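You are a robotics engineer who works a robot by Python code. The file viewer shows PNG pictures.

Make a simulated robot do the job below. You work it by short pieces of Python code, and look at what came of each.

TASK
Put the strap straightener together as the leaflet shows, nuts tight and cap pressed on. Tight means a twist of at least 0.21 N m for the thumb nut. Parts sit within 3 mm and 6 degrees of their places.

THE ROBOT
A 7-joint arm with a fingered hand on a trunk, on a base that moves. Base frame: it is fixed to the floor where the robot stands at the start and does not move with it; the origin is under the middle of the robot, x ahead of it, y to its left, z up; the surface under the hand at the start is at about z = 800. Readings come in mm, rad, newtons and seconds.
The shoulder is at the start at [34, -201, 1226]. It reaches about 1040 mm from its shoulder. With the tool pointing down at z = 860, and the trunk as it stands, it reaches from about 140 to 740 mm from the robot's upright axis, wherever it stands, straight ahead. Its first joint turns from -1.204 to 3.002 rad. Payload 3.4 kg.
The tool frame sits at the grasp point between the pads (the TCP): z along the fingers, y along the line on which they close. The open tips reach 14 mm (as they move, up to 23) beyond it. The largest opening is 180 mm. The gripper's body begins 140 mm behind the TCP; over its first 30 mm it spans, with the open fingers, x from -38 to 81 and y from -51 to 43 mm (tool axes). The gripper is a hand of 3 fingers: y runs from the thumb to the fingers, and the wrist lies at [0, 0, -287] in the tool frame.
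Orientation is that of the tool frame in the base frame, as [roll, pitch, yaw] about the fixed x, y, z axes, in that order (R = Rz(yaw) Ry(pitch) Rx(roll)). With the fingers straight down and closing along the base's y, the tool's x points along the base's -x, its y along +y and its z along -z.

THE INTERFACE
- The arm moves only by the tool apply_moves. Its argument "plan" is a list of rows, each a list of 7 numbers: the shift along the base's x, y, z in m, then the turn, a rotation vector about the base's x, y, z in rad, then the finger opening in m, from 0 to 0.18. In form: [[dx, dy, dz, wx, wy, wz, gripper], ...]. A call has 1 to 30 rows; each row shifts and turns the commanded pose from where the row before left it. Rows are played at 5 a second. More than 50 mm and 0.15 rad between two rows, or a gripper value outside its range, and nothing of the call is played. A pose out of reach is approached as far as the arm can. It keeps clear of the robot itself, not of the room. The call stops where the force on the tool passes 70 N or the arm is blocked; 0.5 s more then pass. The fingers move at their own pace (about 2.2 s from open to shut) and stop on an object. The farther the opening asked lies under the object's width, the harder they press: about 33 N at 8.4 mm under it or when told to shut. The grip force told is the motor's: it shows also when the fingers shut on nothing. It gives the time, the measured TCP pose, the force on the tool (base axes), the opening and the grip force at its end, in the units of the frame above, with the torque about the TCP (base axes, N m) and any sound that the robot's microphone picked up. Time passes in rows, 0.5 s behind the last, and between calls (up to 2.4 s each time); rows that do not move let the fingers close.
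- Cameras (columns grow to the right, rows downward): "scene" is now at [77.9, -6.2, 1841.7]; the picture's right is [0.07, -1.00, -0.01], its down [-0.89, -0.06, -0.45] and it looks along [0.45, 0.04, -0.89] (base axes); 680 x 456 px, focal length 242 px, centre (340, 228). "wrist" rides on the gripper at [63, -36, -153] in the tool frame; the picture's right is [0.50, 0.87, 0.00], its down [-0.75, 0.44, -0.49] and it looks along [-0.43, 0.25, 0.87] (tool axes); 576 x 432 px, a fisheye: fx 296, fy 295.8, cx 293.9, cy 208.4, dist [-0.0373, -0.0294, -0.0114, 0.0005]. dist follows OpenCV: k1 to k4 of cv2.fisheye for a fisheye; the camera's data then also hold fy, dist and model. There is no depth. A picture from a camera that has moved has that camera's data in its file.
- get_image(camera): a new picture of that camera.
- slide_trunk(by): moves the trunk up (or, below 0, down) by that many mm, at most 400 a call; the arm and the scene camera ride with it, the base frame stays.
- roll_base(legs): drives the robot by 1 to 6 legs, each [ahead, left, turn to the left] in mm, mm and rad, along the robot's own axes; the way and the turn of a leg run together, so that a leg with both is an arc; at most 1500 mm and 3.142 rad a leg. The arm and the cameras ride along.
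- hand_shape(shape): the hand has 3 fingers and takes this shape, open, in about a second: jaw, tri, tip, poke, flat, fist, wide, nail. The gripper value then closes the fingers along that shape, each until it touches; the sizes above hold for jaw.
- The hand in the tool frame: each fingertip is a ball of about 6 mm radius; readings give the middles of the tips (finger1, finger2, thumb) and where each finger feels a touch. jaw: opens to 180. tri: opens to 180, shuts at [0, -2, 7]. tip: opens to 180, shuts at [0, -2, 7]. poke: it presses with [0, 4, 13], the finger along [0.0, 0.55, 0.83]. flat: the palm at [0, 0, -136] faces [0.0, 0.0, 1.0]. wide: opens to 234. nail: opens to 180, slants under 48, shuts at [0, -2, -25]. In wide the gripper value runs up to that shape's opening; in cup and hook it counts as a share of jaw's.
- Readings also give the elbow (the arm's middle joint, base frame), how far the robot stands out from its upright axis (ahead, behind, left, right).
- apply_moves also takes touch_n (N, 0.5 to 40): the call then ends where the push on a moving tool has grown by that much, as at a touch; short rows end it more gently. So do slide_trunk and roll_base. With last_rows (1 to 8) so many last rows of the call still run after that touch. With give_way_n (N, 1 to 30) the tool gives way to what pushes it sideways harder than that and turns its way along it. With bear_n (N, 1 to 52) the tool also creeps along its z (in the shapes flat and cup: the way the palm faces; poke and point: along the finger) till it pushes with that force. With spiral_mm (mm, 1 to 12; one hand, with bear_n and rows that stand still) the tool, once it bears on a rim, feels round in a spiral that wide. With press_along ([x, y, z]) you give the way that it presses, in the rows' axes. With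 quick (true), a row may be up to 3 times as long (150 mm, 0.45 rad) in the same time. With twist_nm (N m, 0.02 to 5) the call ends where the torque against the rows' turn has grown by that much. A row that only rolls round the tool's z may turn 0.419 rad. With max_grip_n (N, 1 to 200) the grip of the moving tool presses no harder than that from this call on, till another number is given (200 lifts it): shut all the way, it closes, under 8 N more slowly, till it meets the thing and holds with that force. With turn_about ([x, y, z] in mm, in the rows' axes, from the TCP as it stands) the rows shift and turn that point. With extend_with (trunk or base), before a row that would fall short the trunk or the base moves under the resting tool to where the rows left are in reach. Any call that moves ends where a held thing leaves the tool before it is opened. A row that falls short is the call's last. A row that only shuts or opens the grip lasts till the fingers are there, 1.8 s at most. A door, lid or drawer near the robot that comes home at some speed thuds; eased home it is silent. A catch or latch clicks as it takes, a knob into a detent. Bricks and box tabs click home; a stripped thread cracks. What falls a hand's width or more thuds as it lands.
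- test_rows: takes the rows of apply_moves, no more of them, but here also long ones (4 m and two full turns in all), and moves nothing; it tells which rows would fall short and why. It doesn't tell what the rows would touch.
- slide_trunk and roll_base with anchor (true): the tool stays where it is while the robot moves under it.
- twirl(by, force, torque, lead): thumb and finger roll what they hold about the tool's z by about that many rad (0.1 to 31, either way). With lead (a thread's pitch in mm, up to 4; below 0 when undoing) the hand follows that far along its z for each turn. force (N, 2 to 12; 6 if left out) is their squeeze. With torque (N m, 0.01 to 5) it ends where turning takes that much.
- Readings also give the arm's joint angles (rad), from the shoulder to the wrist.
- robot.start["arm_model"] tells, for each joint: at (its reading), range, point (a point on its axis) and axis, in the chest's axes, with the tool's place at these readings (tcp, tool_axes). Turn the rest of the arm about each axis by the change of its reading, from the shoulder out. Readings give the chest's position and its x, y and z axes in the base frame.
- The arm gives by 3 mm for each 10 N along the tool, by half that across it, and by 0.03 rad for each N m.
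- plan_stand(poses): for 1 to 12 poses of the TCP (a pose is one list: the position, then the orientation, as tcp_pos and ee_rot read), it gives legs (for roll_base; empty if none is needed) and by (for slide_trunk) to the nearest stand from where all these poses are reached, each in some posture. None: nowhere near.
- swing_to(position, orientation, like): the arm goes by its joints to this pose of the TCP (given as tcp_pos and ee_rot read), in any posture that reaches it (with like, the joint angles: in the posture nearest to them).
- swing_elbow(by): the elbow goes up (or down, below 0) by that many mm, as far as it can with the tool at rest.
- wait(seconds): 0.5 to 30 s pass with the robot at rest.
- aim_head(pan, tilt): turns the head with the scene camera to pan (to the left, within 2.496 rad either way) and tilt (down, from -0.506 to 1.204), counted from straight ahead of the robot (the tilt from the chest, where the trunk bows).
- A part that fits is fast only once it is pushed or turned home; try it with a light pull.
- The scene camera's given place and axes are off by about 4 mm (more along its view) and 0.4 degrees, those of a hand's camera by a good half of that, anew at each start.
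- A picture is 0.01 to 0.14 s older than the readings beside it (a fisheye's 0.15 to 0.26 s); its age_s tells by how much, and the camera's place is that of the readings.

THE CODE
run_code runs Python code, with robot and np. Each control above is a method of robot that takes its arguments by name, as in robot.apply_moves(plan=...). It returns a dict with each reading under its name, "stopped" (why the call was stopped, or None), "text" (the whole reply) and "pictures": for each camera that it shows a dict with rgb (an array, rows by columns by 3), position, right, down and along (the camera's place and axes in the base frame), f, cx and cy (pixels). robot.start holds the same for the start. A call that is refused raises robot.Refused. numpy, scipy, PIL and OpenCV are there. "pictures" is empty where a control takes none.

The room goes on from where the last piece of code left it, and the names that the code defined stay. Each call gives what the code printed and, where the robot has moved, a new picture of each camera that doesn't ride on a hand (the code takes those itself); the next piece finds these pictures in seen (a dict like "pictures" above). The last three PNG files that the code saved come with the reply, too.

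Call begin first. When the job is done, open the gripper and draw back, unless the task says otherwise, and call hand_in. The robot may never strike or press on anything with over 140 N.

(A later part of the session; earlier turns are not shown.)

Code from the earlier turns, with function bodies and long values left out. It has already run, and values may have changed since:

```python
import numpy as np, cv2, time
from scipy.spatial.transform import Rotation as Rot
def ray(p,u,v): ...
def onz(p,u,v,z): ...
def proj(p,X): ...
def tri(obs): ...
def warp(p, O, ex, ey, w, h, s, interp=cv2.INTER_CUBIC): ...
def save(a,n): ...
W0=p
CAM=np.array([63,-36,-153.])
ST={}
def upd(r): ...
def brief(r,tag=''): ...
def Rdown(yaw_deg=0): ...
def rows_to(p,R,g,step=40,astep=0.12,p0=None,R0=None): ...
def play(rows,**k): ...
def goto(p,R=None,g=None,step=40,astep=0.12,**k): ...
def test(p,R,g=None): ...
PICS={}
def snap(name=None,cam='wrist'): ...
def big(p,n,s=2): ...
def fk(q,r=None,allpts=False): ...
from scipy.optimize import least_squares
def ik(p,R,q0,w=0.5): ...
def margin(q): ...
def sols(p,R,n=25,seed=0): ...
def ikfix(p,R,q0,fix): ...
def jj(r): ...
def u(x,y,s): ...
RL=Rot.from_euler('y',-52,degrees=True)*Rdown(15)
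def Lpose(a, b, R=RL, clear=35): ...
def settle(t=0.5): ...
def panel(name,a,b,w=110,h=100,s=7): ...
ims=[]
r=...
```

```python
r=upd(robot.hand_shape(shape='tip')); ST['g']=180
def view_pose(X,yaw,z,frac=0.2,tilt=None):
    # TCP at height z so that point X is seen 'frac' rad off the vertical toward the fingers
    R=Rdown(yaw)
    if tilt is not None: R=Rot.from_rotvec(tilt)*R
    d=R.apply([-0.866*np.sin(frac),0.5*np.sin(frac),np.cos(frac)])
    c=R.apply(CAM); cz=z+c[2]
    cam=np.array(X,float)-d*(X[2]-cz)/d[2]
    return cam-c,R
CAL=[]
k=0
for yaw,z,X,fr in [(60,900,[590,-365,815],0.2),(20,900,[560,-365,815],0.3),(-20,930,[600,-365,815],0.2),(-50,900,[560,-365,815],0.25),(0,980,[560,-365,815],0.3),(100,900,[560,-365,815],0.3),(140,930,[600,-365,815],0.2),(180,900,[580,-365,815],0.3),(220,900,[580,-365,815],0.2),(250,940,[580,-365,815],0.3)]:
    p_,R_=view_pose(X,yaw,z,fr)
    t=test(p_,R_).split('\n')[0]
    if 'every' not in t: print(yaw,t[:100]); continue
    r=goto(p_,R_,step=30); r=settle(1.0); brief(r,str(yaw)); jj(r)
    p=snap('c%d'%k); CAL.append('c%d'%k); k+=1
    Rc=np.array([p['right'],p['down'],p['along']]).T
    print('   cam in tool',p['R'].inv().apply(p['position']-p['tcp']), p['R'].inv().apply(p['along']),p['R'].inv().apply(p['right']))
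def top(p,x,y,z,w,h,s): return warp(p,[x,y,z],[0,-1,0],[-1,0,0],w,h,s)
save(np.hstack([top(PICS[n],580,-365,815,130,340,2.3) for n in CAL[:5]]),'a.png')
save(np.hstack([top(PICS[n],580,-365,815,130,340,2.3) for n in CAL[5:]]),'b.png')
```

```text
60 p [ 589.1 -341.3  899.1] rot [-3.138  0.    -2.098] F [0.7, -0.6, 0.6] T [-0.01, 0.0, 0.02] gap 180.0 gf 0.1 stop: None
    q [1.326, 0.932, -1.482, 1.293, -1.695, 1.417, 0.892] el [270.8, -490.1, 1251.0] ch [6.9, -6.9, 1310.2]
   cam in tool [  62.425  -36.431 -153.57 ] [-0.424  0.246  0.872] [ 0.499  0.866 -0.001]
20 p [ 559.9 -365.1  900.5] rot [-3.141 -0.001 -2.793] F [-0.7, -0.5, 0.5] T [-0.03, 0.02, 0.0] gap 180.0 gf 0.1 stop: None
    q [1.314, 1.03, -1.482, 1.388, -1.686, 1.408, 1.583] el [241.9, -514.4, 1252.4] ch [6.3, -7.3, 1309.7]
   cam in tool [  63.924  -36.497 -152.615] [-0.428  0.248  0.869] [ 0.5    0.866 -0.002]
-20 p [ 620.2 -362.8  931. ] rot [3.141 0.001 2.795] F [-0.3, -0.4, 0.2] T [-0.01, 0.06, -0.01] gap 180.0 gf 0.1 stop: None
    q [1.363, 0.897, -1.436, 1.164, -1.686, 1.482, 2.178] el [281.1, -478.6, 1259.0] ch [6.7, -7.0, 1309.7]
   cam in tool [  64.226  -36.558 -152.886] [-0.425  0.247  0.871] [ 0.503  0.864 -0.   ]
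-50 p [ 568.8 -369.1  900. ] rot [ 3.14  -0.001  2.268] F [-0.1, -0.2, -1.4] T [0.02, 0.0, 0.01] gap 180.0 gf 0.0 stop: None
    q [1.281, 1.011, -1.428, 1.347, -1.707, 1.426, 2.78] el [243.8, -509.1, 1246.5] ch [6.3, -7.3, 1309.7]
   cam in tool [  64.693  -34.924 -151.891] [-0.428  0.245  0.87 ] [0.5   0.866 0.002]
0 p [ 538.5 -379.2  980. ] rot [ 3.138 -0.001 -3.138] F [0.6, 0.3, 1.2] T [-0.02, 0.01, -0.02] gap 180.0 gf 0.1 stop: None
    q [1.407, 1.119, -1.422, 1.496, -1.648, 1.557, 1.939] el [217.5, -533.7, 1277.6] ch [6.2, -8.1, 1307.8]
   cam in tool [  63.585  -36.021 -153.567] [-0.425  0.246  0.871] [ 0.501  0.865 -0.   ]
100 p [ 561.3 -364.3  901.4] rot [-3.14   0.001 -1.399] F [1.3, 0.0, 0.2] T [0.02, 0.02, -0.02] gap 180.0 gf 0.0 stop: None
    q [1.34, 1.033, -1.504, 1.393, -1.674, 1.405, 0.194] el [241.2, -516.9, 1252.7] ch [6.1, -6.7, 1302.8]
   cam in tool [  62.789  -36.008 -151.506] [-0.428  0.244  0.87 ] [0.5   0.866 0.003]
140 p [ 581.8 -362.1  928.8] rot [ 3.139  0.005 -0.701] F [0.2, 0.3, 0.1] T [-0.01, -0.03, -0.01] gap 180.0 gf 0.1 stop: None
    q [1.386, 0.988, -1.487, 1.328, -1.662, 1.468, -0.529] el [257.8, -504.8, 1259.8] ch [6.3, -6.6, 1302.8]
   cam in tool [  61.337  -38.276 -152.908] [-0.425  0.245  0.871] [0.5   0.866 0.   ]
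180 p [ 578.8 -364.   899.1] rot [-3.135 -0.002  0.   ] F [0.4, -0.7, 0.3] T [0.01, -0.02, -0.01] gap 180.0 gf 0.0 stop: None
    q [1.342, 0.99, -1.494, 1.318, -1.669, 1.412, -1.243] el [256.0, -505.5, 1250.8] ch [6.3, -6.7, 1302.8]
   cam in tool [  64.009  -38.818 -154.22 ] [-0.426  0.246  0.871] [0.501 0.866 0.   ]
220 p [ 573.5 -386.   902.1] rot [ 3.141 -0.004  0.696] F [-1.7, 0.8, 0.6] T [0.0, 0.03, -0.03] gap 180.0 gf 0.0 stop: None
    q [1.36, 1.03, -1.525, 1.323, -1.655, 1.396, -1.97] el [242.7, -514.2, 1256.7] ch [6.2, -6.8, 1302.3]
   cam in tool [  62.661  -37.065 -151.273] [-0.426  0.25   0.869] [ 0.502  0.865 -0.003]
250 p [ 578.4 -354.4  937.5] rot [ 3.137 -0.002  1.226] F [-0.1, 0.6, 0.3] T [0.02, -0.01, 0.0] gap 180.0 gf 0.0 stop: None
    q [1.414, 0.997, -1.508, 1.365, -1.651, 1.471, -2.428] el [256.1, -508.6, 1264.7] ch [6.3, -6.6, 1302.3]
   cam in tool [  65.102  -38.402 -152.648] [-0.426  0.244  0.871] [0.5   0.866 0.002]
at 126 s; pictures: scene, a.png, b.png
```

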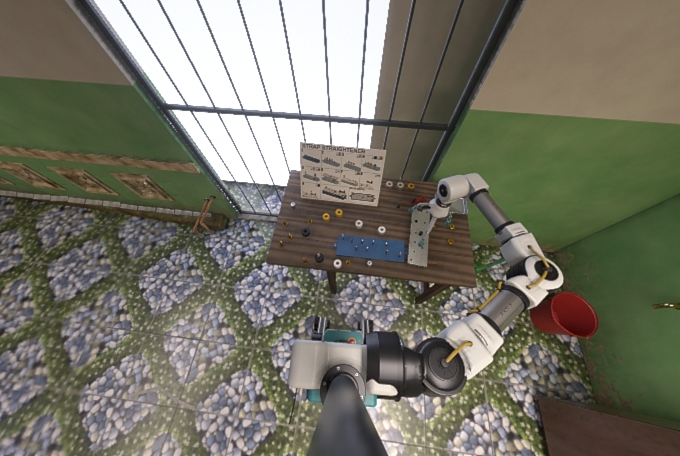

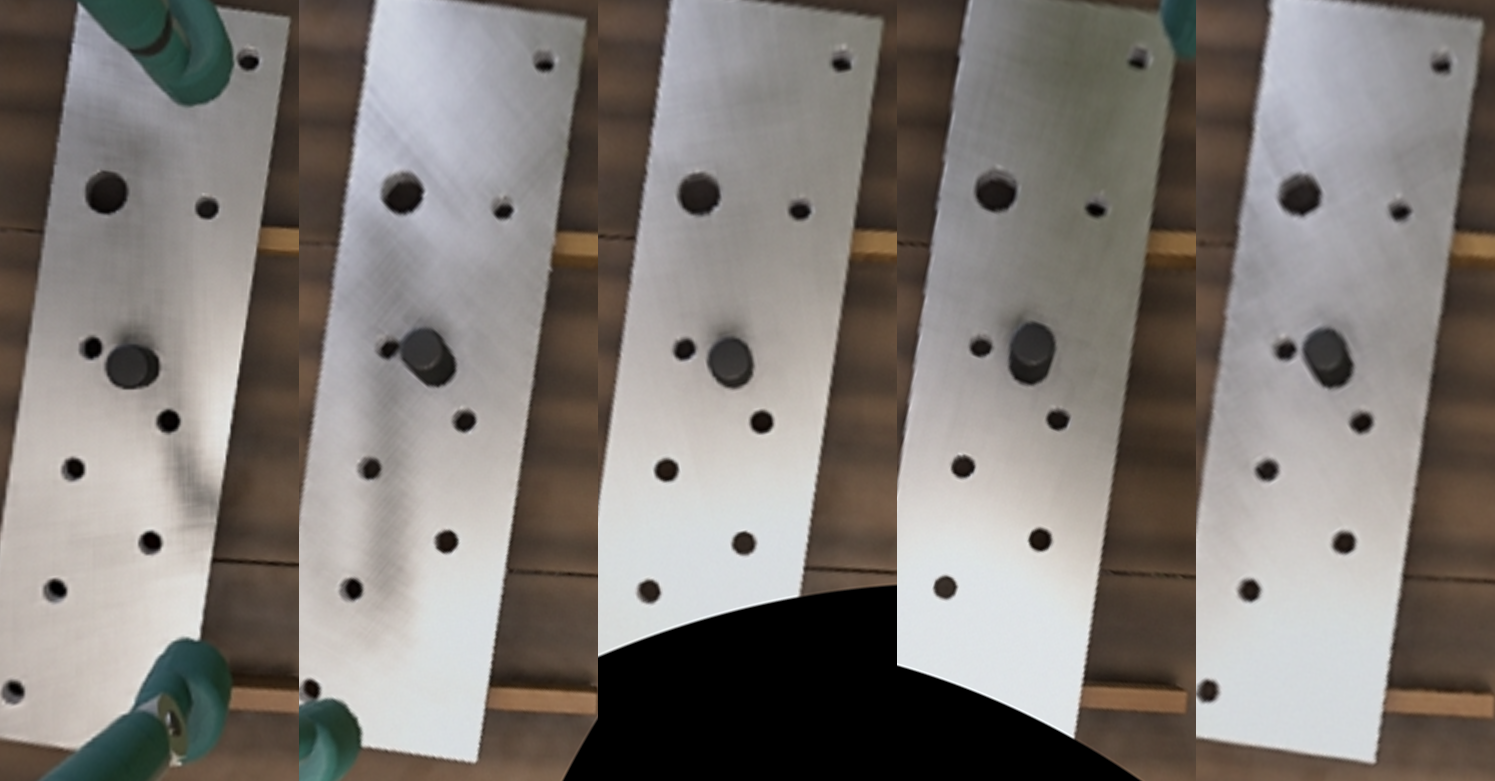

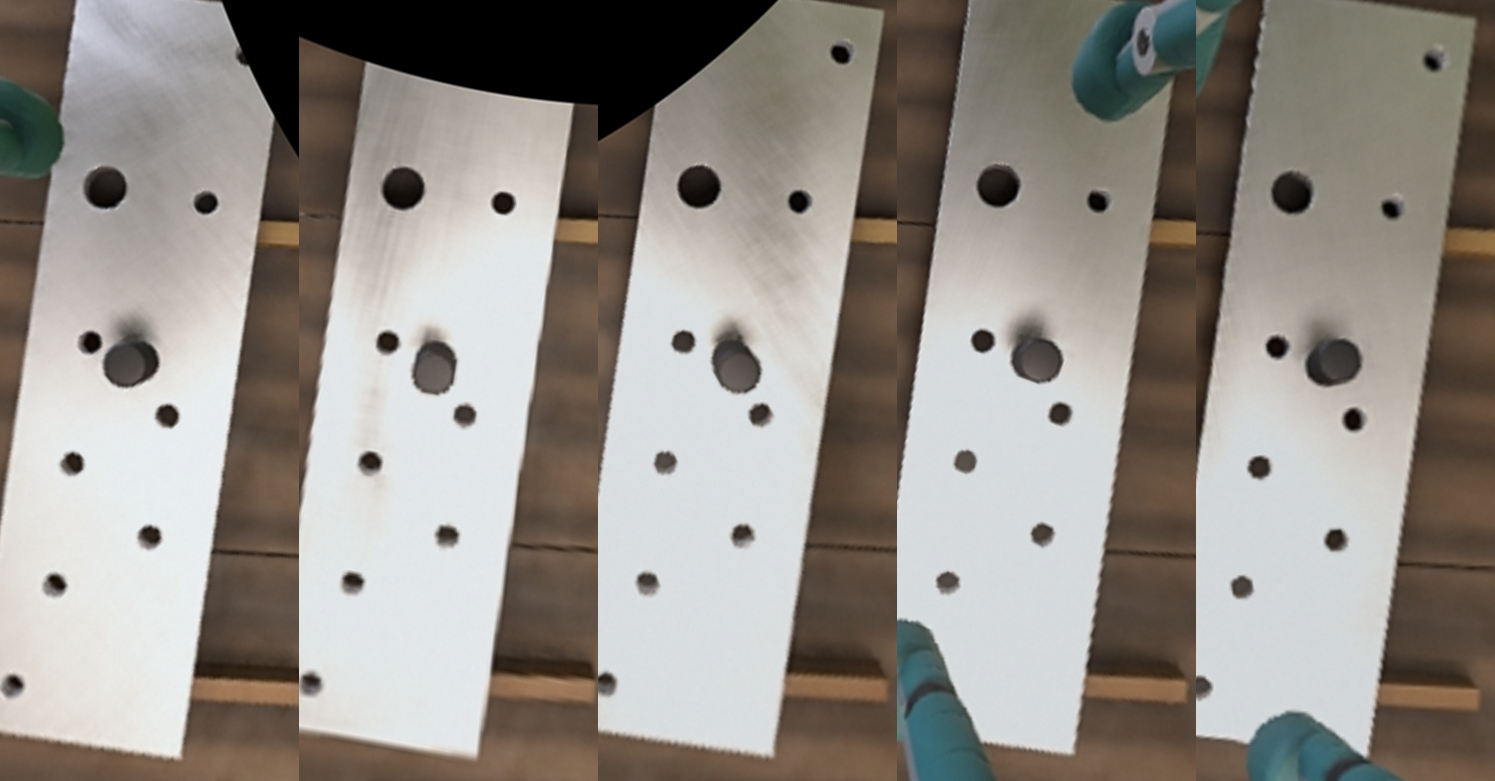

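```python
src = r'''
from scipy.ndimage import map_coordinates
DELTA=np.zeros(6)
def corr(p,d=None):
    d=DELTA if d is None else d
    q=dict(p); Rc=np.array([p['right'],p['down'],p['along']]).T
    Rc=Rot.from_matrix(Rc).as_matrix()
    q['position']=np.array(p['position'])+Rc@d[:3]
    Rn=Rc@Rot.from_rotvec(d[3:6]/1000.).as_matrix()
    q['right'],q['down'],q['along']=Rn.T
    return q
def gray(p):
    if 'g' not in p: p['g']=p['rgb'].astype(float)@[.299,.587,.114]
    return p['g']
def edges(p,X,N,rng=3.,pol=0,img=None):
    # X contour points, N 3d outward normals; pol=+1: brighter outward, -1: darker outward
    a=proj(p,X); T=np.cross(N,X-p['position']); 
    b=proj(p,X+0.1*N)-a
    return a,b
def findedge(img,a,n,rng=3.,pol=0):
    t=np.arange(-rng,rng+.01,.1)
    P=a[:,None,:]+t[None,:,None]*n[:,None,:]
    ch=[img] if img.ndim==2 else [img[...,i] for i in range(img.shape[2])]
    def samp(P): return np.stack([map_coordinates(c,[P[...,1],P[...,0]],order=3,mode='nearest') for c in ch],-1)
    G=samp(P+.6*n[:,None,:])-samp(P-.6*n[:,None,:])
    G=G[...,0]*pol if pol else np.sqrt((G**2).mean(-1))
    i=G.argmax(1); s=G.max(1)
    ok=(i>0)&(i<len(t)-1)&(a[:,0]>4)&(a[:,0]<571)&(a[:,1]>4)&(a[:,1]<427)
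    return a+t[i][:,None]*n,s,ok
def imgnormal(p,X,T,N):
    a=proj(p,X); t=proj(p,X+.05*T)-a; t/=np.linalg.norm(t,axis=1)[:,None]
    n=np.stack([-t[:,1],t[:,0]],1); o=proj(p,X+.05*N)-a
    n*=np.sign((n*o).sum(1))[:,None]
    return a,n
'''
open('h4.py','w').write(src); exec(src)
def px2(u_,v_): return np.array([580+170-(v_+.5)/2.3, -365+65-(u_+.5)/2.3])
H0=np.array([px2(*a) for a in [(248,58),(106,191),(207,207),(91,347),(168,420),(73,468),(150,541),(55,590),(13,690)]])
H0+= [1.2,0.5]
print(H0)
th0=np.arctan2(*(H0[3]-H0[7])[::-1]); print(np.degrees(th0))
# params: delta6, z, tiltx,tilty, theta, 4 edge offsets, rsmall, rbig, bias, holes18
c0=np.array([589.,-357.])
x0=np.r_[np.zeros(6),815,0,0,th0,158,-165,46,-46,5,9,0,H0.ravel()]
def model(x,kind,idx,s):
    th=x[9]; e1=np.array([np.cos(th),np.sin(th)]); e2=np.array([-e1[1],e1[0]])
    if kind=='h':
        r=x[15] if idx==1 else x[14]
        d=np.stack([np.cos(s),np.sin(s)],1); xy=x[17+2*idx:19+2*idx]+r*d; N=-d
    else:
        a,b=(e1,e2) if idx<2 else (e2,e1)
        xy=c0+x[10+idx]*a+s[:,None]*b; N=np.tile(a*(1 if idx%2==0 else -1),(len(s),1))
    z=x[6]+(xy-c0)@x[7:9]/1000
    return np.c_[xy,z],np.c_[N,0*z]
def measure(x,rng):
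    M=[]
    for n in CAL:
        p=corr(PICS[n],x[:6]); g=gray(PICS[n]); rgb=p['rgb'].astype(float)
        teal=cv2.dilate((((rgb[...,1]-rgb[...,0])>22)).astype(np.uint8),np.ones((13,13)))>0
        for kind,idx in [('h',i) for i in range(9)]+[('e',i) for i in range(4)]:
            s=np.arange(0,6.28,.25) if kind=='h' else (np.arange(-40,41,4.) if idx<2 else np.arange(-150,151,6.))
            X,N=model(x,kind,idx,s); v=X-p['position']; v/=np.linalg.norm(v,axis=1)[:,None]
            a,nn=imgnormal(p,X,np.cross(N,[0,0,1]),N)
            q,st,ok=findedge(g,a,nn,rng,-1)
            ok&=((v*N).sum(1)>-0.02)&(st>25)&~teal[np.clip(a[:,1].astype(int),0,431),np.clip(a[:,0].astype(int),0,575)]
            if ok.sum()>2: M.append((n,kind,idx,s[ok],q[ok],nn[ok]))
    return M
def resid(x,M):
    cp={n:corr(PICS[n],x[:6]) for n in CAL}
    return np.concatenate([((proj(cp[n],model(x,k,i,s)[0])-q)*nn).sum(1)+x[16] for n,k,i,s,q,nn in M])
x=x0.copy()
for rng in (6,4,2.5,2):
    M=measure(x,rng); s=least_squares(resid,x,args=(M,),loss='soft_l1',f_scale=.3); x=s.x
    print(len(s.fun),np.median(np.abs(s.fun)),x[:17])
J=s.jac; print('sd',np.sqrt(np.diag(np.linalg.inv(J.T@J)))[:17]*np.std(np.clip(s.fun,-1,1)))
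print(x[17:].reshape(-1,2))
for n in CAL:
    MM=[m for m in M if m[0]==n]; 
    def f(d):
        xx=x.copy(); xx[:2]+=d; return resid(xx,MM)
    print(n,np.median(np.abs(f(np.zeros(2)))).round(2),least_squares(f,[0,0.],loss='soft_l1',f_scale=.3).x)
```

```text
[[ 725.765 -407.543]
 [ 667.939 -345.804]
 [ 660.983 -389.717]
 [ 600.113 -339.283]
 [ 568.374 -372.761]
 [ 547.504 -331.457]
 [ 515.765 -364.935]
 [ 494.461 -323.63 ]
 [ 450.983 -305.37 ]]
-8.426969021480678
2013 0.31276402610404935 [  -2.329   50.211  -87.604   -4.793    7.398   -5.217  918.338    0.967    3.576   -0.139  161.382 -164.176   47.454  -44.357    4.497    8.952
   -0.187]
2041 0.29284529143581384 [  -2.347   49.719  -86.685   -4.876    7.373   -4.45   917.483    0.531    1.809   -0.14   161.15  -163.939   47.331  -44.238    4.749    9.112
   -0.091]
2036 0.2978528993944741 [  -2.361   49.318  -86.049   -5.001    7.433   -4.463  916.724    0.492    1.86    -0.14   161.155 -163.925   47.32   -44.224    4.77     9.145
   -0.074]
2036 0.28360562479798507 [  -2.353   49.546  -86.47    -5.031    7.401   -4.448  917.207    0.486    1.994   -0.14   161.165 -163.921   47.322  -44.228    4.768    9.131
   -0.08 ]
sd [0.18  2.782 4.982 0.772 0.683 1.006 5.693 0.875 2.529 0.001 0.347 0.306 0.199 0.212 0.191 0.208 0.209]
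[[ 724.357 -404.977]
 [ 666.505 -344.058]
 [ 660.31  -387.52 ]
 [ 599.639 -337.918]
 [ 568.21  -371.547]
 [ 547.39  -330.764]
 [ 516.055 -364.262]
 [ 495.024 -323.356]
 [ 451.219 -305.264]]
c0 0.37 [-0.574 -0.044]
c1 0.22 [ 0.107 -0.023]
c2 0.37 [ 0.428 -0.139]
c3 0.48 [-0.501 -0.34 ]
c4 0.13 [ 0.158 -0.006]
c5 0.23 [0.036 0.118]
c6 0.23 [0.123 0.126]
c7 0.21 [ 0.135 -0.042]
c8 0.47 [-0.244 -0.447]
c9 0.72 [0.806 0.961]
at 126 s; pictures: none, as the robot has not moved
```

```python
p_,R_=view_pose([590,-360,815],60,900,0.2)
r=goto(p_,R_,step=30); settle(1.5)
REP=[]
steps=[[0,0,0],[0,0,0],[1,0,0],[1,0,0],[0,1,0],[0,1,0],[0,0,1],[-2,0,0],[0,-2,0],[0,0,-1],[.3,0,0],[.3,0,0]]
cum=np.zeros(3)
for i,d in enumerate(steps):
    play([[*(np.array(d)/1000),0,0,0,.18]]); settle(0.7); cum+=d
    p=snap('r%d'%i); REP.append(('r%d'%i,cum.copy()))
CAL0=list(CAL)
x[:3]=[-2.35,-0.3,0]; x[6]=817.5
CAL=CAL0
def resid_p(x,M): return np.r_[resid(x,M),x[:3]/2.5*.3]
for rng in (3,2):
    M=measure(x,rng); s=least_squares(resid_p,x,args=(M,),loss='soft_l1',f_scale=.3); x=s.x
print(x[:17])
p0=PICS['r0']
for n,cum in REP:
    CAL=[n]; MM=measure(x,2.5)
    def f(d):
        xx=x.copy(); xx[:3]+=d; return resid(xx,MM)
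    d=least_squares(f,[0,0.,0],loss='soft_l1',f_scale=.3).x
    p=PICS[n]; Rc=np.array([p['right'],p['down'],p['along']]).T
    print(n,cum,'cam',p['position']-p0['position'],'img',p['position']+Rc@d-p0['position'],'tcp',p['tcp']-p_,p['along'])
CAL=CAL0
```

```text
[  -2.255   45.458  -79.077   -4.8      7.055   -4.438  908.767    0.66     2.136   -0.14   161.171 -163.944   47.345  -44.226    4.745    9.121
   -0.098]
r0 [0. 0. 0.] cam [0. 0. 0.] img [0.131 0.324 0.707] tcp [ -9.924 -14.116  30.3  ] [ 0.343 -0.359 -0.868]
r1 [0. 0. 0.] cam [0. 0. 0.] img [0.129 0.337 0.703] tcp [ -9.924 -14.116  30.3  ] [ 0.343 -0.359 -0.868]
r2 [1. 0. 0.] cam [0. 0. 0.] img [0.121 0.318 0.698] tcp [ -9.924 -14.216  30.3  ] [ 0.343 -0.359 -0.868]
r3 [2. 0. 0.] cam [2.4 0.5 1. ] img [1.812 0.588 0.865] tcp [ -9.924 -13.416  31.3  ] [ 0.343 -0.359 -0.868]
r4 [2. 1. 0.] cam [2.1 0.1 1. ] img [2.011 1.609 1.207] tcp [ -8.024 -12.916  31.9  ] [ 0.342 -0.361 -0.868]
r5 [2. 2. 0.] cam [2.  1.5 1. ] img [2.168 2.945 1.36 ] tcp [ -8.624 -12.116  31.9  ] [ 0.341 -0.359 -0.869]
r6 [2. 2. 1.] cam [1.2 1.5 3.5] img [1.836 2.59  2.77 ] tcp [ -7.724 -11.416  34.4  ] [ 0.343 -0.358 -0.869]
r7 [0. 2. 1.] cam [1.2 0.2 2.4] img [0.649 2.416 1.346] tcp [ -9.024 -12.716  32.8  ] [ 0.344 -0.36  -0.867]
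r8 [0. 0. 1.] cam [ 0.7 -0.7  1.7] img [0.358 1.119 2.565] tcp [-10.224 -13.616  32.7  ] [ 0.342 -0.359 -0.869]
r9 [0. 0. 0.] cam [0.5 1.1 1.4] img [0.246 1.011 1.412] tcp [-11.724 -12.716  30.3  ] [ 0.343 -0.36  -0.868]
r10 [0.3 0.  0. ] cam [ 2.2 -0.2  2.1] img [1.487 0.618 1.069] tcp [ -8.824 -14.316  30.8  ] [ 0.342 -0.359 -0.869]
r11 [0.6 0.  0. ] cam [ 2.2 -0.1  2.1] img [1.461 0.752 1.029] tcp [ -8.824 -14.216  30.8  ] [ 0.342 -0.359 -0.869]
at 142 s; pictures: scene
```

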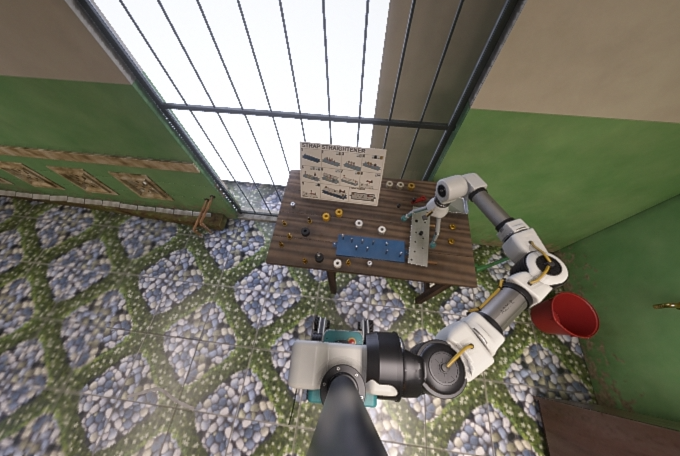

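```python
print(ST['r']['text'])
print(robot.test_rows(plan=[[0,0,0,0,0,0,0.18]])['text'])
```

```text
time: 142.2
tcp_pos: [581.5, -349.9, 930.8]
ee_rot: [3.135, 0.001, 1.799]
force: [-0.9, -0.1, 0.5]
mean force: [0.24, 0.02, 0.07]
ft_torque: [0.03, -0.02, 0.01]
finger_gap: 180.0
gripper_force: 0.1
shape: tip
fingertips: [[83.1, 47.4, 8.2], [-83.1, 48.3, 7.2], [-0.2, -96.1, 6.6]]
joint angles: [1.529, 0.986, -1.688, 1.365, -1.576, 1.398, -2.988]
elbow: [260.1, -506.1, 1284.6]
trunk travel left (down, up): [-405.0, 138.0]
robot x, y, heading: [-1.8, -1.0, -0.008]
stands out: [656.0, 256.0, 239.0, 582.0]
chest position: [8.1, -8.0, 1298.4]
chest axes: [[0.9999, 0.0001, -0.0165], [0.0, 1.0, 0.0053], [0.0165, -0.0053, 0.9998]]
head pan, tilt: [0.068, 1.1]
every row is in reach
fingertips at the last pose, as now bent (base frame): [[608.0, -258.0, 924.0], [646.0, -419.0, 925.0], [487.0, -371.0, 925.0]]
at 142 s; pictures: scene
```

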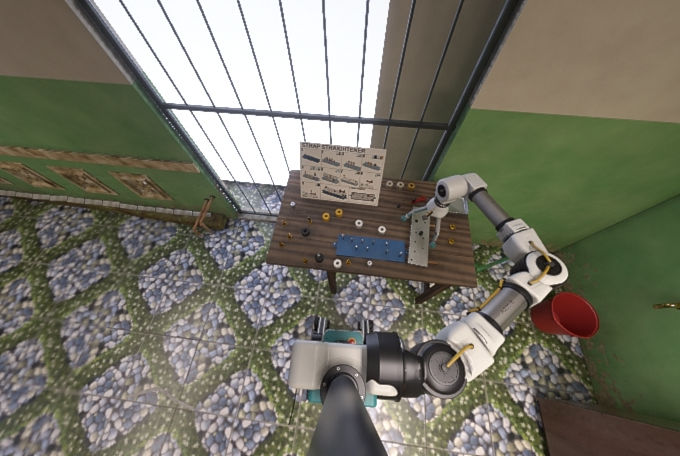

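```python
src = r'''
RD0=Rot.from_matrix(np.diag([-1.,1,-1]))
def yaw_of(R,near):
    M=(R*RD0.inv()).as_matrix(); y=np.degrees(np.arctan2(M[1,0]-M[0,1],M[0,0]+M[1,1]))
    return y+360*np.round((near-y)/360)
def tilt_of(R,yaw): return (R*Rdown(yaw).inv()).as_rotvec()
C={}
def sync(orient=True):
    C['p']=ST['p'].copy()
    if orient:
        C['yaw']=yaw_of(ST['R'],C['yaw']); C['tilt']=tilt_of(ST['R'],C['yaw'])
def Rof(yaw,tilt): return Rot.from_rotvec(tilt)*Rdown(yaw)
class Short(Exception): pass
def mv(p=None,yaw=None,g=None,tilt=None,step=35,astep=0.13,hold=0,d=None,**k):
    if d is not None: p=C['p']+np.array(d,float)
    p=C['p'].copy() if p is None else np.array([C['p'][i] if p[i] is None else p[i] for i in range(3)],float)
    yaw=C['yaw'] if yaw is None else yaw
    tilt=C.get('tilt0',np.zeros(3)) if tilt is None else np.array(tilt,float)
    g=ST['g'] if g is None else g; ST['g']=g
    n=max(1,int(np.ceil(max(np.linalg.norm(p-C['p'])/step,(abs(np.radians(yaw-C['yaw']))+np.linalg.norm(tilt-C['tilt']))/astep))))
    rows=[]; Rp=Rof(C['yaw'],C['tilt'])
    for i in range(1,n+1):
        Rn=Rof(C['yaw']+(yaw-C['yaw'])*i/n,C['tilt']+(tilt-C['tilt'])*i/n)
        rows.append([*((p-C['p'])/n/1000),*(Rn*Rp.inv()).as_rotvec(),g/1000.]); Rp=Rn
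    rows+=[[0,0,0,0,0,0,g/1000.]]*hold
    for i in range(0,len(rows),30):
        r=upd(robot.apply_moves(plan=[[float(x) for x in q] for q in rows[i:i+30]],**k))
        ex=[l for l in r['text'].split('\n') if l.split(':')[0] not in KNOWN]
        if ex: print('   !',ex)
        if 'out of reach' in r['text']:
            C['yaw']=C['yaw']+(yaw-C['yaw'])*min(1,(i+15)/n); settle(); sync(); raise Short(r['text'])
        if r['stopped']:
            turned=abs(yaw-C['yaw'])>0.5 or np.linalg.norm(tilt-C['tilt'])>0.01
            C['yaw']=C['yaw']+(yaw-C['yaw'])*min(1,(i+15)/n) if turned else yaw
            if not turned: C['tilt']=tilt
            sync(turned); return r
    C['p']=p; C['yaw']=yaw; C['tilt']=tilt
    if 'bear_n' in k or 'give_way_n' in k: sync(False)
    return r
KNOWN={'time','tcp_pos','ee_rot','force','mean force','ft_torque','finger_gap','gripper_force','shape','fingertips','joint angles','elbow','trunk travel left (down, up)','robot x, y, heading','stands out','chest position','chest axes','head pan, tilt'}
def snap(name=None,cam='wrist'):
    p=robot.get_image(camera=cam)['pictures'][cam]
    p['tcp']=ST['p'].copy(); p['R']=ST['R']; p['cmd']=C['p'].copy(); p['cR']=Rof(C['yaw'],C['tilt']); p['yaw']=C['yaw']; p['gap']=ST['r']['finger_gap']
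    if name: PICS[name]=p
    return p
'''
open('h5.py','w').write(src); exec(src)
C['yaw']=283; sync(); print(C)
t0=time.time()
rs=np.random.RandomState(1); CAL2=[]
for k,yaw in enumerate(list(range(250,-51,-15))+list(range(-40,241,40))):
    z=rs.uniform(895,960); tilt=np.zeros(3)
    if k>=21: tilt=np.r_[rs.uniform(-.22,.22,2),0]; z=rs.uniform(915,950)
    p_,R_=view_pose([590+rs.uniform(-20,20),-355,817],yaw,z,rs.uniform(.15,.35),tilt)
    r=mv(p_,yaw,tilt=tilt); r=settle(0.8)
    p=snap('d%d'%k); CAL2.append('d%d'%k)
    print(k,yaw,ST['p']-C['p'],(ST['R']*Rof(C['yaw'],C['tilt']).inv()).as_rotvec()*1000)
print(time.time()-t0)
```

```text
{'yaw': np.float64(283.07529621034814), 'p': array([ 581.5, -349.9,  930.8]), 'tilt': array([ 0.001, -0.007, -0.   ])}
   ! ["joints allow a turn about the tool's z of: [5.585, -0.349]"]
0 250 [0.281 1.092 0.894] [-0.92   6.279  4.261]
   ! ["joints allow a turn about the tool's z of: [5.236, -0.698]"]
1 235 [-0.039  1.488  2.848] [-0.652  6.055  3.06 ]
   ! ["joints allow a turn about the tool's z of: [4.887, -1.047]"]
2 220 [0.387 0.841 2.293] [5.163 5.657 3.864]
   ! ["joints allow a turn about the tool's z of: [4.538, -1.222]"]
3 205 [-1.725  0.426  2.977] [ 4.286  6.411 -0.345]
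   ! ["joints allow a turn about the tool's z of: [4.363, -1.396]"]
4 190 [-0.364  0.88   1.911] [-3.777  6.439  2.476]
   ! ["joints allow a turn about the tool's z of: [4.014, -1.745]"]
5 175 [-1.156 -0.214  1.62 ] [2.841 2.766 2.263]
   ! ["joints allow a turn about the tool's z of: [3.84, -2.094]"]
6 160 [0.502 0.817 1.975] [5.684 2.188 0.057]
   ! ["joints allow a turn about the tool's z of: [3.665, -2.269]"]
7 145 [-1.171 -0.045  2.763] [ 0.486 -0.34   0.865]
   ! ["joints allow a turn about the tool's z of: [3.316, -2.618]"]
8 130 [-0.328 -0.218  2.735] [4.729 0.596 4.659]
   ! ["joints allow a turn about the tool's z of: [2.967, -2.793]"]
9 115 [-1.734  0.344  2.161] [ 3.331 -2.41   0.46 ]
   ! ["joints allow a turn about the tool's z of: [2.793, -2.967]"]
10 100 [-2.4   -0.142  2.007] [6.823 1.618 0.265]
   ! ["joints allow a turn about the tool's z of: [2.443, -3.316]"]
11 85 [-1.497 -0.5    1.844] [ 2.851 -1.847  1.06 ]
   ! ["joints allow a turn about the tool's z of: [2.269, -3.665]"]
12 70 [-0.516 -1.075  0.477] [-2.082  0.126  0.863]
   ! ["joints allow a turn about the tool's z of: [2.094, -3.84]"]
13 55 [-0.769 -0.059  1.341] [ 1.733  0.73  -1.338]
   ! ["joints allow a turn about the tool's z of: [1.745, -4.189]"]
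14 40 [-2.204  0.083  3.371] [ 2.754  2.307 -1.539]
   ! ["joints allow a turn about the tool's z of: [1.571, -4.363]"]
15 25 [-1.628  1.178  2.087] [ 0.734 -2.969  2.259]
   ! ["joints allow a turn about the tool's z of: [1.222, -4.712]"]
16 10 [-2.125  1.502  1.195] [ 3.083 -2.493  7.064]
   ! ["joints allow a turn about the tool's z of: [0.873, -4.887]"]
17 -5 [-2.212  1.174  1.776] [-4.748 -1.596  1.669]
   ! ["joints allow a turn about the tool's z of: [0.698, -5.236]"]
18 -20 [-1.322  0.802  0.748] [-4.06 -0.65 -0.53]
   ! ["joints allow a turn about the tool's z of: [0.524, -5.411]"]
19 -35 [-2.035  1.092  0.563] [ 1.878 -0.097 -2.728]
   ! ["joints allow a turn about the tool's z of: [0.175, -5.76]"]
20 -50 [-2.267  0.065  0.948] [-1.914 -0.83  -1.929]
   ! ["joints allow a turn about the tool's z of: [0.175, -5.76]"]
21 -40 [-1.75   2.19   1.167] [-3.931  1.525  0.723]
   ! ["joints allow a turn about the tool's z of: [1.222, -4.712]"]
22 0 [-0.212  1.555  0.325] [-4.364 -0.271 -1.022]
   ! ["joints allow a turn about the tool's z of: [1.92, -3.84]"]
23 40 [-1.581  1.39   0.522] [ 0.732 -4.681  2.838]
   ! ["joints allow a turn about the tool's z of: [2.443, -3.316]"]
24 80 [-0.957  2.455  0.753] [-0.725  3.081  1.878]
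   ! ["joints allow a turn about the tool's z of: [3.316, -2.618]"]
25 120 [-0.403  2.41   2.084] [5.938 3.612 3.677]
   ! ["joints allow a turn about the tool's z of: [3.665, -2.269]"]
26 160 [-0.021  1.498 -0.018] [ 7.74   0.954 -1.993]
   ! ["joints allow a turn about the tool's z of: [4.363, -1.396]"]
27 200 [-2.544  1.998  0.292] [-2.521  4.141  1.232]
   ! ["joints allow a turn about the tool's z of: [5.236, -0.524]"]
28 240 [-1.854  1.18   1.019] [3.19  8.073 2.104]
87.99603009223938
at 208 s; pictures: scene
```

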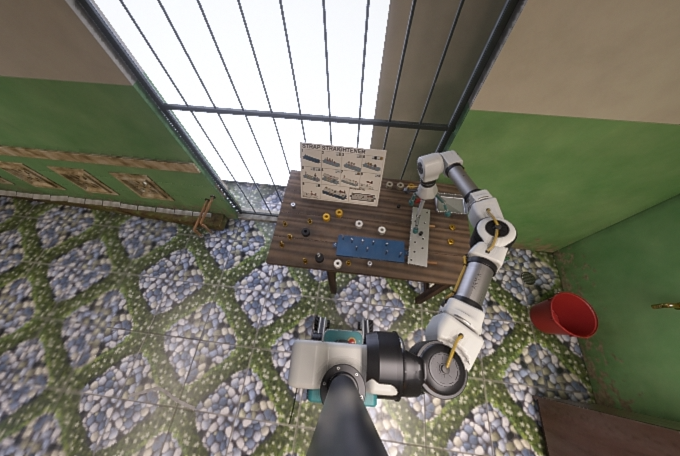

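```python
KNOWN.add("joints allow a turn about the tool's z of")
ALL=CAL0+CAL2
x=np.r_[[-2.3,-0.3,0,-4.8,7.0,-4.4],817.5,x[7:]]
# re-initialise with a hard prior
CAL=ALL
def resid_h(x,M):
    r=resid(x,M); r=np.sign(r)*np.sqrt(2*(np.sqrt(1+(r/.4)**2)-1))
    return np.r_[r,x[:3]/.5]
for rng in (4,3):
    M=measure(x,rng); s=least_squares(resid_h,x,args=(M,),max_nfev=15); x=s.x; print(x[:17])
DV={n:x[:6].copy() for n in ALL}
def viewres(d,x,MM):
    xx=x.copy(); xx[:6]=d; cp=corr(PICS[MM[0][0]],d)
    return np.concatenate([((proj(cp,model(xx,k,i,s)[0])-q)*nn).sum(1)+x[16] for n,k,i,s,q,nn in MM])
MV={}
for n in ALL:
    CAL=[n]
    for rng in (3,1.8):
        xx=x.copy(); xx[:6]=DV[n]; MV[n]=measure(xx,rng)
        def f(d):
            r=viewres(d,x,MV[n]); r=np.sign(r)*np.sqrt(2*(np.sqrt(1+(r/.25)**2)-1))
            return np.r_[r*.6,(d[:3]-x[:3])/1.,(d[3:]-x[3:6])/2.]
        DV[n]=least_squares(f,DV[n]).x
    print(n,len(f(DV[n])),np.median(np.abs(viewres(DV[n],x,MV[n]))).round(2),DV[n]-x[:6])
print(np.std([DV[n] for n in ALL],0))
```

```text
[  -0.482    0.972    1.482   -3.87    -1.309   -0.723  818.973    1.13     0.706   -0.145  159.185 -162.195   46.348  -43.925    4.785    9.102
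    0.104]
[  -0.453    1.053    1.423   -3.639   -1.431   -0.443  819.051    1.072   -0.106   -0.146  159.284 -162.311   46.432  -44.008    4.762    9.072
    0.013]
c0 184 0.11 [ 0.118  0.017  0.337  0.461 -0.846 -1.014]
c1 193 0.11 [ 0.442  0.05  -0.266  0.81  -1.575 -0.403]
c2 219 0.11 [ 0.195 -0.382  0.461  1.679 -0.368  1.182]
c3 214 0.18 [-0.364  0.014  0.012  1.247 -0.56  -0.252]
c4 216 0.1 [0.277 0.078 0.661 0.027 0.252 1.045]
c5 192 0.11 [ 0.646  0.543  0.486  1.944  0.069 -0.328]
c6 225 0.19 [ 0.814  0.073  0.028  0.91  -0.398 -1.161]
c7 246 0.11 [ 0.801  0.406  0.671 -0.078  0.662 -1.69 ]
c8 208 0.15 [-0.244 -0.205 -0.214  0.386 -2.511  0.009]
c9 203 0.15 [ 0.967  1.489  0.081  0.287 -0.076 -0.968]
d0 245 0.11 [ 0.373 -0.354  0.617  1.281 -2.006  0.245]
d1 230 0.18 [ 1.185  0.027  0.789  1.275 -3.661  0.355]
d2 169 0.18 [ 0.54   0.56  -0.034 -0.378 -0.759  0.793]
d3 192 0.15 [ 0.297 -0.672 -2.115  0.451 -1.17   0.022]
d4 252 0.1 [-0.536 -0.351 -0.085  0.829 -0.519 -0.375]
d5 252 0.12 [ 0.81   1.092 -0.128 -0.383  1.344 -0.649]
d6 226 0.19 [ 0.234  0.132  0.048  1.293 -0.584  0.643]
d7 242 0.19 [ 0.315 -0.145 -0.339  1.388  1.044 -1.82 ]
d8 227 0.2 [-0.303  0.041  1.116  0.948 -0.806 -1.496]
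d9 226 0.16 [-0.008 -0.654  0.192  0.85  -0.068 -1.076]
d10 209 0.11 [-1.293  1.138  0.118  1.132 -0.96  -2.169]
d11 264 0.1 [-0.079  1.112  0.027  0.854 -1.686 -0.321]
d12 248 0.11 [ 0.56   0.695 -0.711  1.061 -2.28   1.278]
d13 197 0.12 [-0.637  0.258 -0.193 -0.161 -0.507 -1.734]
d14 209 0.11 [ 0.379  0.799 -0.394 -0.535 -0.335  0.341]
d15 257 0.1 [-0.13   0.077 -0.872  0.483 -0.763 -0.885]
d16 248 0.1 [ 0.425  0.081 -0.571  0.893 -0.224  1.076]
d17 249 0.1 [-0.436  1.932 -0.739  0.132 -0.512  0.687]
d18 245 0.12 [-0.577  0.82  -0.46   1.619  0.558 -1.784]
d19 217 0.2 [-0.376 -0.107  0.441  1.71  -0.285 -0.362]
d20 214 0.17 [0.719 0.255 0.863 1.58  0.664 0.672]
d21 194 0.19 [-0.152 -0.239  0.305  0.765  1.408 -0.893]
d22 193 0.11 [-0.508  0.034  0.264  0.679 -0.251 -1.006]
d23 191 0.16 [ 1.346  0.602  0.253 -0.228 -0.16  -1.983]
d24 214 0.12 [ 0.98   0.368  1.8    0.999  0.109 -0.714]
d25 230 0.18 [-0.032  0.165 -1.016 -0.709  0.005 -1.195]
d26 223 0.11 [-0.143  0.118  0.406  1.231  0.15  -1.116]
d27 193 0.11 [-0.041  0.234 -0.764 -0.362 -0.969 -1.263]
d28 196 0.17 [ 0.34   0.864 -0.453  0.739 -2.045  1.382]
[0.559 0.557 0.668 0.684 1.032 0.991]
at 208 s; pictures: none, as the robot has not moved
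```

```python
def Rcam(p): return Rot.from_matrix(np.array([p['right'],p['down'],p['along']]).T)
def sq(r,c): return np.sign(r)*np.sqrt(2*(np.sqrt(1+(r/c)**2)-1))
for it in range(2):
    def fm(y):
        xx=x.copy(); xx[10:]=y; return sq(np.concatenate([viewres(DV[n],xx,MV[n]) for n in ALL]),.25)
    x[10:]=least_squares(fm,x[10:],max_nfev=6).x
    for n in ALL:
        def f(d): return np.r_[sq(viewres(d,x,MV[n]),.25)*.6,(d[:3]-x[:3])/3.,(d[3:]-x[3:6])/5.]
        DV[n]=least_squares(f,DV[n]).x
TP={n:corr(PICS[n],DV[n]) for n in ALL}
def he(y):
    # y: mount t(3), mount rot(3), given-mount t(3), rot(3), world shift(3), world rot(3), scale
    out=[]
    Rm=Rot.from_rotvec(y[3:6]/1000)*RM0; Rg=Rot.from_rotvec(y[9:12]/1000)*RM0; W=Rot.from_rotvec(y[15:18]/1000)
    for n in ALL:
        p=PICS[n]; cc=np.r_[c0,x[6]]
        pos=W.apply(TP[n]['position']-cc)*(1+y[18]/1000)+cc+y[12:15]; Rt=W*Rcam(TP[n])*Rm.inv(); tp=pos-Rt.apply(y[:3])
        out.append(np.r_[(tp-p['tcp']),(Rt*p['R'].inv()).as_rotvec()*1000,(tp+Rt.apply(y[6:9])-p['position']),(Rt*Rg*Rcam(p).inv()).as_rotvec()*1000])
    return np.array(out)
RM0=Rot.from_matrix(np.array([[.5,.866,0],[-.753,.435,-.492],[-.426,.246,.871]]).T)
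sig=np.array([.7,.7,.7,2,2,2,.6,.6,.6,1.2,1.2,1.2])
y0=np.r_[CAM,0,0,0,CAM,np.zeros(10)]
s=least_squares(lambda y:np.r_[(he(y)/sig).ravel(),(y[:3]-y[6:9])/2.5],y0); y=s.x
print(y); print('sd',np.sqrt(np.diag(np.linalg.inv(s.jac.T@s.jac)))); print(he(y).std(0))
MT=y[:3].copy(); MR=Rot.from_rotvec(y[3:6]/1000)*RM0; GT=y[6:9].copy(); GR=Rot.from_rotvec(y[9:12]/1000)*RM0
W=Rot.from_rotvec(y[15:18]/1000); cc=np.r_[c0,x[6]]
E=[]
for n in CAL2:
    p=PICS[n]; pos=W.apply(TP[n]['position']-cc)*(1+y[18]/1000)+cc+y[12:15]; Rt=W*Rcam(TP[n])*MR.inv(); tp=pos-Rt.apply(MT)
    E.append(np.r_[p['yaw'],tp-p['cmd'],(Rt*p['cR'].inv()).as_rotvec()*1000])
print(np.array(E).round(1))
HOLES=W.apply(np.c_[x[17:].reshape(-1,2),np.full(9,x[6])]-cc)*(1+y[18]/1000)+cc+y[12:15]; print(HOLES, x[9:17])
```

```text
[  61.129  -35.673 -151.267    0.977   -4.14    -1.534   63.108  -36.564 -152.444    0.25    -0.038   -0.146    0.138   -0.332    0.852   -0.483
    0.141    1.658   -5.469]
sd [0.189 0.177 1.06  0.323 0.321 1.621 0.156 0.157 0.149 0.373 0.373 0.373 0.08  0.08  0.865 0.163 0.162 1.595 2.349]
[0.561 0.538 0.611 2.021 1.255 1.261 0.657 0.799 0.654 1.634 1.319 1.274]
[[250.   -0.2   1.9   1.1  -1.8   7.5   2.3]
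 [235.   -0.1   1.4   2.6   1.3   7.5   0.5]
 [220.   -0.7   1.4   2.1   2.5   4.5   3.7]
 [205.   -1.5   1.2   3.   -1.6   5.3  -1.1]
 [190.   -1.8   1.    1.7  -3.    6.4   3. ]
 [175.   -1.3   1.2   1.5  -0.8   1.9   2.2]
 [160.   -0.4   1.    1.3   6.4   0.2   0.1]
 [145.   -1.4   0.2   3.2   1.1  -0.5   3.2]
 [130.   -1.6   0.2   3.    6.4   0.4   6.3]
 [115.   -1.7   0.3   2.2   2.3  -3.1   1.1]
 [100.   -2.1   0.3   1.6   4.7  -1.2   0.5]
 [ 85.   -2.3   0.    2.3   2.   -2.8  -1.1]
 [ 70.   -1.   -0.1   1.8  -3.5  -1.1  -1.3]
 [ 55.   -1.3   0.3   0.2   4.3  -0.9  -1.9]
 [ 40.   -2.    1.5   3.2   4.2   2.   -1.7]
 [ 25.   -1.7   0.7   2.5   2.3  -3.5   1.1]
 [ 10.   -2.4   1.5   1.5   1.8  -1.4   6.9]
 [ -5.   -2.3   0.9   2.1  -7.3  -1.    0.5]
 [-20.   -2.3   0.5   1.7  -3.1  -0.1   0.5]
 [-35.   -1.9   1.2   0.6   1.1  -2.1  -1.6]
 [-50.   -2.1   0.3   0.4  -0.2  -1.3   0.1]
 [-40.   -1.9   1.6   1.8  -0.9   1.2   1.1]
 [  0.   -1.3   2.    0.8  -4.9  -1.1   0.3]
 [ 40.   -1.2   2.5   0.3   0.8  -6.    0.7]
 [ 80.   -1.6   2.8   0.4  -1.4   2.5   2.4]
 [120.   -1.1   2.    1.    8.2   2.6   3.7]
 [160.   -0.6   1.    0.4   7.3  -1.4  -0.9]
 [200.   -2.2   1.7  -0.   -3.7   4.4  -0.5]
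 [240.   -2.    2.   -0.1   0.6   7.5   1.8]]
[[ 721.904 -405.573  819.908]
 [ 665.262 -345.33   819.887]
 [ 658.982 -388.     819.908]
 [ 599.516 -338.942  819.893]
 [ 568.484 -371.836  819.913]
 [ 548.104 -331.518  819.896]
 [ 517.066 -364.336  819.917]
 [ 496.671 -324.055  819.9  ]
 [ 453.83  -306.231  819.897]] [  -0.146  158.813 -161.791   46.095  -43.687    5.153    9.388    0.384]
at 208 s; pictures: none, as the robot has not moved
```

```python
src = r'''
def Rcam(p): return Rot.from_matrix(np.array([p['right'],p['down'],p['along']]).T)
def fuse(p):
    if p.get('fused'): return p
    q=dict(p); R1=Rcam(p)*GR.inv()
    R=Rot.from_rotvec(0.4*(p['R']*R1.inv()).as_rotvec())*R1 if 'R' in p else R1
    t1=np.array(p['position'])-R.apply(GT)
    t=0.55*p['tcp']+0.45*t1 if 'tcp' in p else t1
    return setpose(q,t,R)
def setpose(q,t,R):
    q=dict(q); q['t']=np.array(t,float); q['Rt']=R; q['position']=t+R.apply(MT); q['right'],q['down'],q['along']=(R*MR).as_matrix().T; q['fused']=True
    return q
def look(name=None,t=0.6):
    settle(t); p=fuse(snap()); 
    if name: PICS[name]=p
    ST['pic']=p
    return p
def top(p,x,y,z,w,h,s): return warp(p,[x,y,z],[0,-1,0],[-1,0,0],w,h,s)
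def u(x,y,s): return ((x+.5)/s-.5,(y+.5)/s-.5)
def sq(r,c): return np.sign(r)*np.sqrt(2*(np.sqrt(1+(r/c)**2)-1))
'''
open('h6.py','w').write(src); exec(src)
F={n:fuse(PICS[n]) for n in ('s1','s2','s3','s4','s5','h_tip_36')}
def T(name,*obs):
    X,e=tri([(F[n],*u(a,b,2.5)) for n,a,b in obs]); print(name,X.round(1),np.abs(e).max()); return X
P={}
P['b1']=T('b1',('s1',566,431),('s2',530,146),('s3',499,724),('s4',557,878))
P['b2']=T('b2',('s1',635,655),('s2',609,456),('s3',581,868))
P['b3']=T('b3',('s1',776,602),('s2',792,369))
P['b4']=T('b4',('s1',858,653),('s2',900,450))
P['b5']=T('b5',('s1',1043,431),('s2',1103,161),('s3',946,722))
P['b6']=T('b6',('s3',1014,281),('s4',961,624))
P['w1']=T('w1',('s3',421,174),('s4',478,531))
P['w2']=T('w2',('s4',510,251),('s5',770,675))
P['w3']=T('w3',('s1',1083,102),('s3',1019,409),('s4',962,697))
P['y1']=T('y1',('s1',434,116),('s3',327,446),('s4',416,704))
P['y2']=T('y2',('s1',501,248),('s3',416,577),('s4',492,790))
P['k']=T('k',('s1',716,451),('s2',716,166),('s3',634,743))
P['sp1']=T('sp1',('s1',437,606),('s2',365,401),('s3',408,826))
P['sp2']=T('sp2',('s3',1034,22),('s4',1010,413),('s5',1075,747))
P['dr']=T('dr',('s1',1076,314),('s3',962,691),('s4',902,890))
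P['A1']=T('A1',('s3',710,247),('s4',719,644),('s5',880,877))
P['A2']=T('A2',('s3',717,82),('s4',727,529),('s5',899,829))
P['A3']=T('A3',('s4',734,389),('s5',922,771))
P['B1']=T('B1',('s3',840,172),('s4',823,592),('s5',948,850))
P['B2']=T('B2',('s3',848,15),('s4',840,467),('s5',973,800))
P['B3']=T('B3',('s4',879,197),('s5',1030,677))
P['D']=T('D',('s4',736,182),('s5',939,659))
P['S1']=T('S1',('s3',664,396),('s4',688,740),('s5',851,924))
P['S2']=T('S2',('s4',930,5),('s5',1096,581))
T('base corner BL',('s1',721,77),('s3',610,408),('s4',643,694))
T('base corner FL',('s1',978,103),('s3',895,421),('s4',863,703))
T('table corner',('s1',983,694),('s2',1050,540),('s3',908,878))
T('cap',('s4',210,113),('s5',436,497),('h_tip_36',336,303))
T('crank hole',('s5',297,225),('h_tip_36',252,82))
print(onz(W0,715/2,150/2,60),onz(W0,826/2,215/2,60))
```

```text
b1 [637.3 206.7 828.4] 0.71
b2 [613.9 336.4 827.7] 0.44
b3 [539.3 298.3 829.9] 0.15
b4 [493.6 332.7 829.4] 0.23
b5 [416.3 202.2 830.1] 0.18
b6 [422.6  -8.4 832.9] 0.85
w1 [632.4 -49.4 822.3] 0.03
w2 [ 602.2 -167.   826.7] 0.04
w3 [410.2  43.8 824.4] 0.54
y1 [691.3  56.8 823.2] 1.1
y2 [661.5 121.6 824.3] 0.77
k [568.9 218.6 825.6] 0.54
sp1 [721.  305.4 831.6] 0.61
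sp2 [ 418.6 -107.3  833.9] 1.04
dr [434.6 133.5 881. ] 0.89
A1 [528.1 -18.  854.9] 2.04
A2 [525.1 -70.1 854.7] 1.18
A3 [ 522.4 -121.9  854.6] 0.14
B1 [489.1 -42.2 854.1] 1.54
B2 [486.6 -94.2 855.5] 0.77
B3 [ 478.6 -186.   854.9] 0.42
D [ 522.4 -188.5  841.4] 0.74
S1 [541.8  26.7 864.9] 1.34
S2 [ 466.7 -249.9  867.6] 1.1
base corner BL [567.8  50.  812.3] 0.85
base corner FL [457.9  53.7 815.6] 0.81
table corner [398.9 395.9 798.5] 0.81
cap [ 759.3 -259.6  814.2] 0.94
crank hole [ 811.6 -395.9  816. ] 0.19
[ 213.455 -178.859   60.   ] [186.903 111.008  60.   ]
at 208 s; pictures: none, as the robot has not moved
```

```python
r=mv([480,-280,980],60); brief(r)
r=upd(robot.roll_base(legs=[[80,230,0]])); print(r['text'])
settle(); sync(); print(C)
print(test([720,305,840],Rdown(60)).split('\n')[0])
print(test([416,202,830],Rdown(60)).split('\n')[0])
print(test([466,-250,830],Rdown(60)).split('\n')[0])
```

```text
p [ 476.9 -278.1  980.5] rot [-3.14   0.002 -2.097] F [0.8, 0.8, -0.4] T [0.0, 0.03, 0.0] gap 180.0 gf 0.0 stop: None
time: 216.3
tcp_pos: [553.7, -47.3, 981.0]
ee_rot: [-3.141, -0.003, -2.098]
force: [0.2, 0.0, 0.7]
ft_torque: [-0.02, 0.02, 0.05]
finger_gap: 180.0
gripper_force: 0.1
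shape: tip
fingertips: [[83.1, 47.4, 8.2], [-83.1, 48.3, 7.2], [-0.2, -96.1, 6.6]]
joint angles: [1.672, 1.089, -1.772, 1.808, -1.564, 1.443, 1.236]
elbow: [306.8, -296.9, 1316.2]
trunk travel left (down, up): [-410.0, 132.0]
robot x, y, heading: [81.3, 233.0, -0.007]
stands out: [571.0, 286.0, 262.0, 605.0]
chest position: [85.4, 226.0, 1303.7]
chest axes: [[0.9999, -0.0046, -0.0147], [0.0046, 1.0, 0.0009], [0.0147, -0.001, 0.9999]]
head pan, tilt: [0.068, 1.1]
{'yaw': np.float64(59.851047457845794), 'p': array([554.6, -55.6, 978.2]), 'tilt': array([ 0.005,  0.   , -0.   ])}
every row is in reach
every row is in reach
every row is in reach
at 217 s; pictures: scene
```

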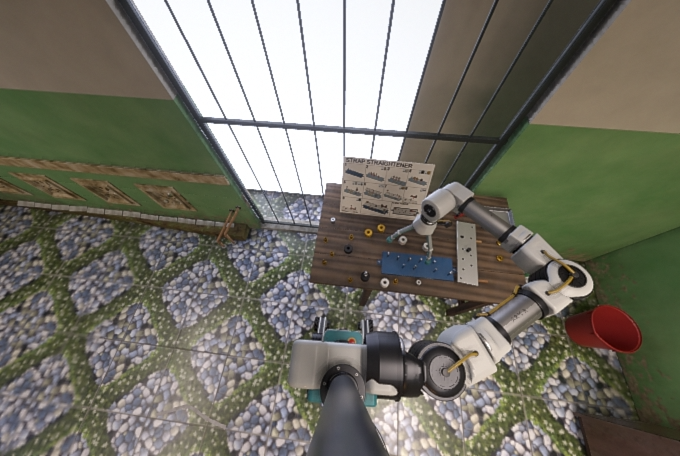

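```python
settle(2); sync(); print(C)
BV=[]; E=[]
for k,(yaw,X,fr) in enumerate([(60,[510,-130,815],.25),(20,[510,-200,815],.3),(-20,[510,-180,815],.3),(-20,[510,-40,815],.3),(20,[510,-20,815],.3),(70,[510,-10,815],.3),(120,[510,-30,815],.3),(160,[510,-50,815],.3),(200,[510,-50,815],.3),(240,[510,-100,815],.3),(200,[510,-200,815],.3),(150,[510,-190,815],.3),(100,[510,-220,815],.3)]):
    p_,R_=view_pose(X,yaw,905,fr)
    r=mv(p_,yaw); p=look('B%d'%k,0.8); BV.append(p)
    E.append(np.r_[yaw,p['t']-C['p'],(p['Rt']*Rof(C['yaw'],C['tilt']).inv()).as_rotvec()*1000,ST['r']['joint angles']])
print(np.array(E).round(2))
save(np.vstack([top(BV[i],510,-110,815,400,150,3.5) for i in (0,4,10)]),'a.png')
```

```text
{'yaw': np.float64(59.85080129593018), 'p': array([552.7, -52.5, 979.7]), 'tilt': array([ 0.003, -0.001, -0.   ])}
[[ 60.     0.79   1.4    1.29   2.11   0.02  -3.6    1.55   1.26  -1.82   1.85  -1.66   1.31   1.12]
 [ 20.     1.09   0.93   1.41  -3.33   5.52  -0.9    1.52   1.39  -1.78   1.74  -1.64   1.32   1.58]
 [-20.     0.5    2.52  -0.48   3.37   5.74   1.45   1.5    1.36  -1.76   1.77  -1.65   1.31   2.34]
 [-20.    -0.02   2.63   1.13   4.09   5.38   1.61   1.56   1.12  -1.82   1.92  -1.68   1.32   2.73]
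 [ 20.    -0.36   2.64   0.65  -5.49   2.46   0.45   1.58   1.07  -1.85   1.93  -1.68   1.32   2.09]
 [ 70.     1.5    2.41   1.76  -1.75  -0.25   0.41   1.57   1.04  -1.85   1.92  -1.68   1.31   1.24]
 [120.     1.11   3.84   0.25   3.59  -1.97   0.97   1.57   1.08  -1.86   1.91  -1.68   1.3    0.31]
 [160.    -0.09   2.74   0.86   4.07   0.68  -1.6    1.6    1.12  -1.88   1.9   -1.66   1.29  -0.43]
 [200.     0.62   2.22   0.58   7.04   4.18  -0.46   1.62   1.12  -1.9    1.9   -1.66   1.28  -1.13]
 [240.    -0.4    2.76  -0.22   6.67   3.08   1.5    1.68   1.21  -1.97   1.87  -1.63   1.26  -1.96]
 [200.     0.55   2.88   1.13   0.51  -4.76   2.96   1.64   1.37  -1.93   1.74  -1.62   1.26  -1.54]
 [150.     0.36   2.76   0.88   4.87  -1.35  -1.3    1.6    1.35  -1.9    1.74  -1.62   1.26  -0.65]
 [100.     0.74   2.42   0.76  -4.7    2.21  -0.51   1.56   1.39  -1.85   1.7   -1.62   1.28   0.14]]
at 253 s; pictures: scene, a.png
```

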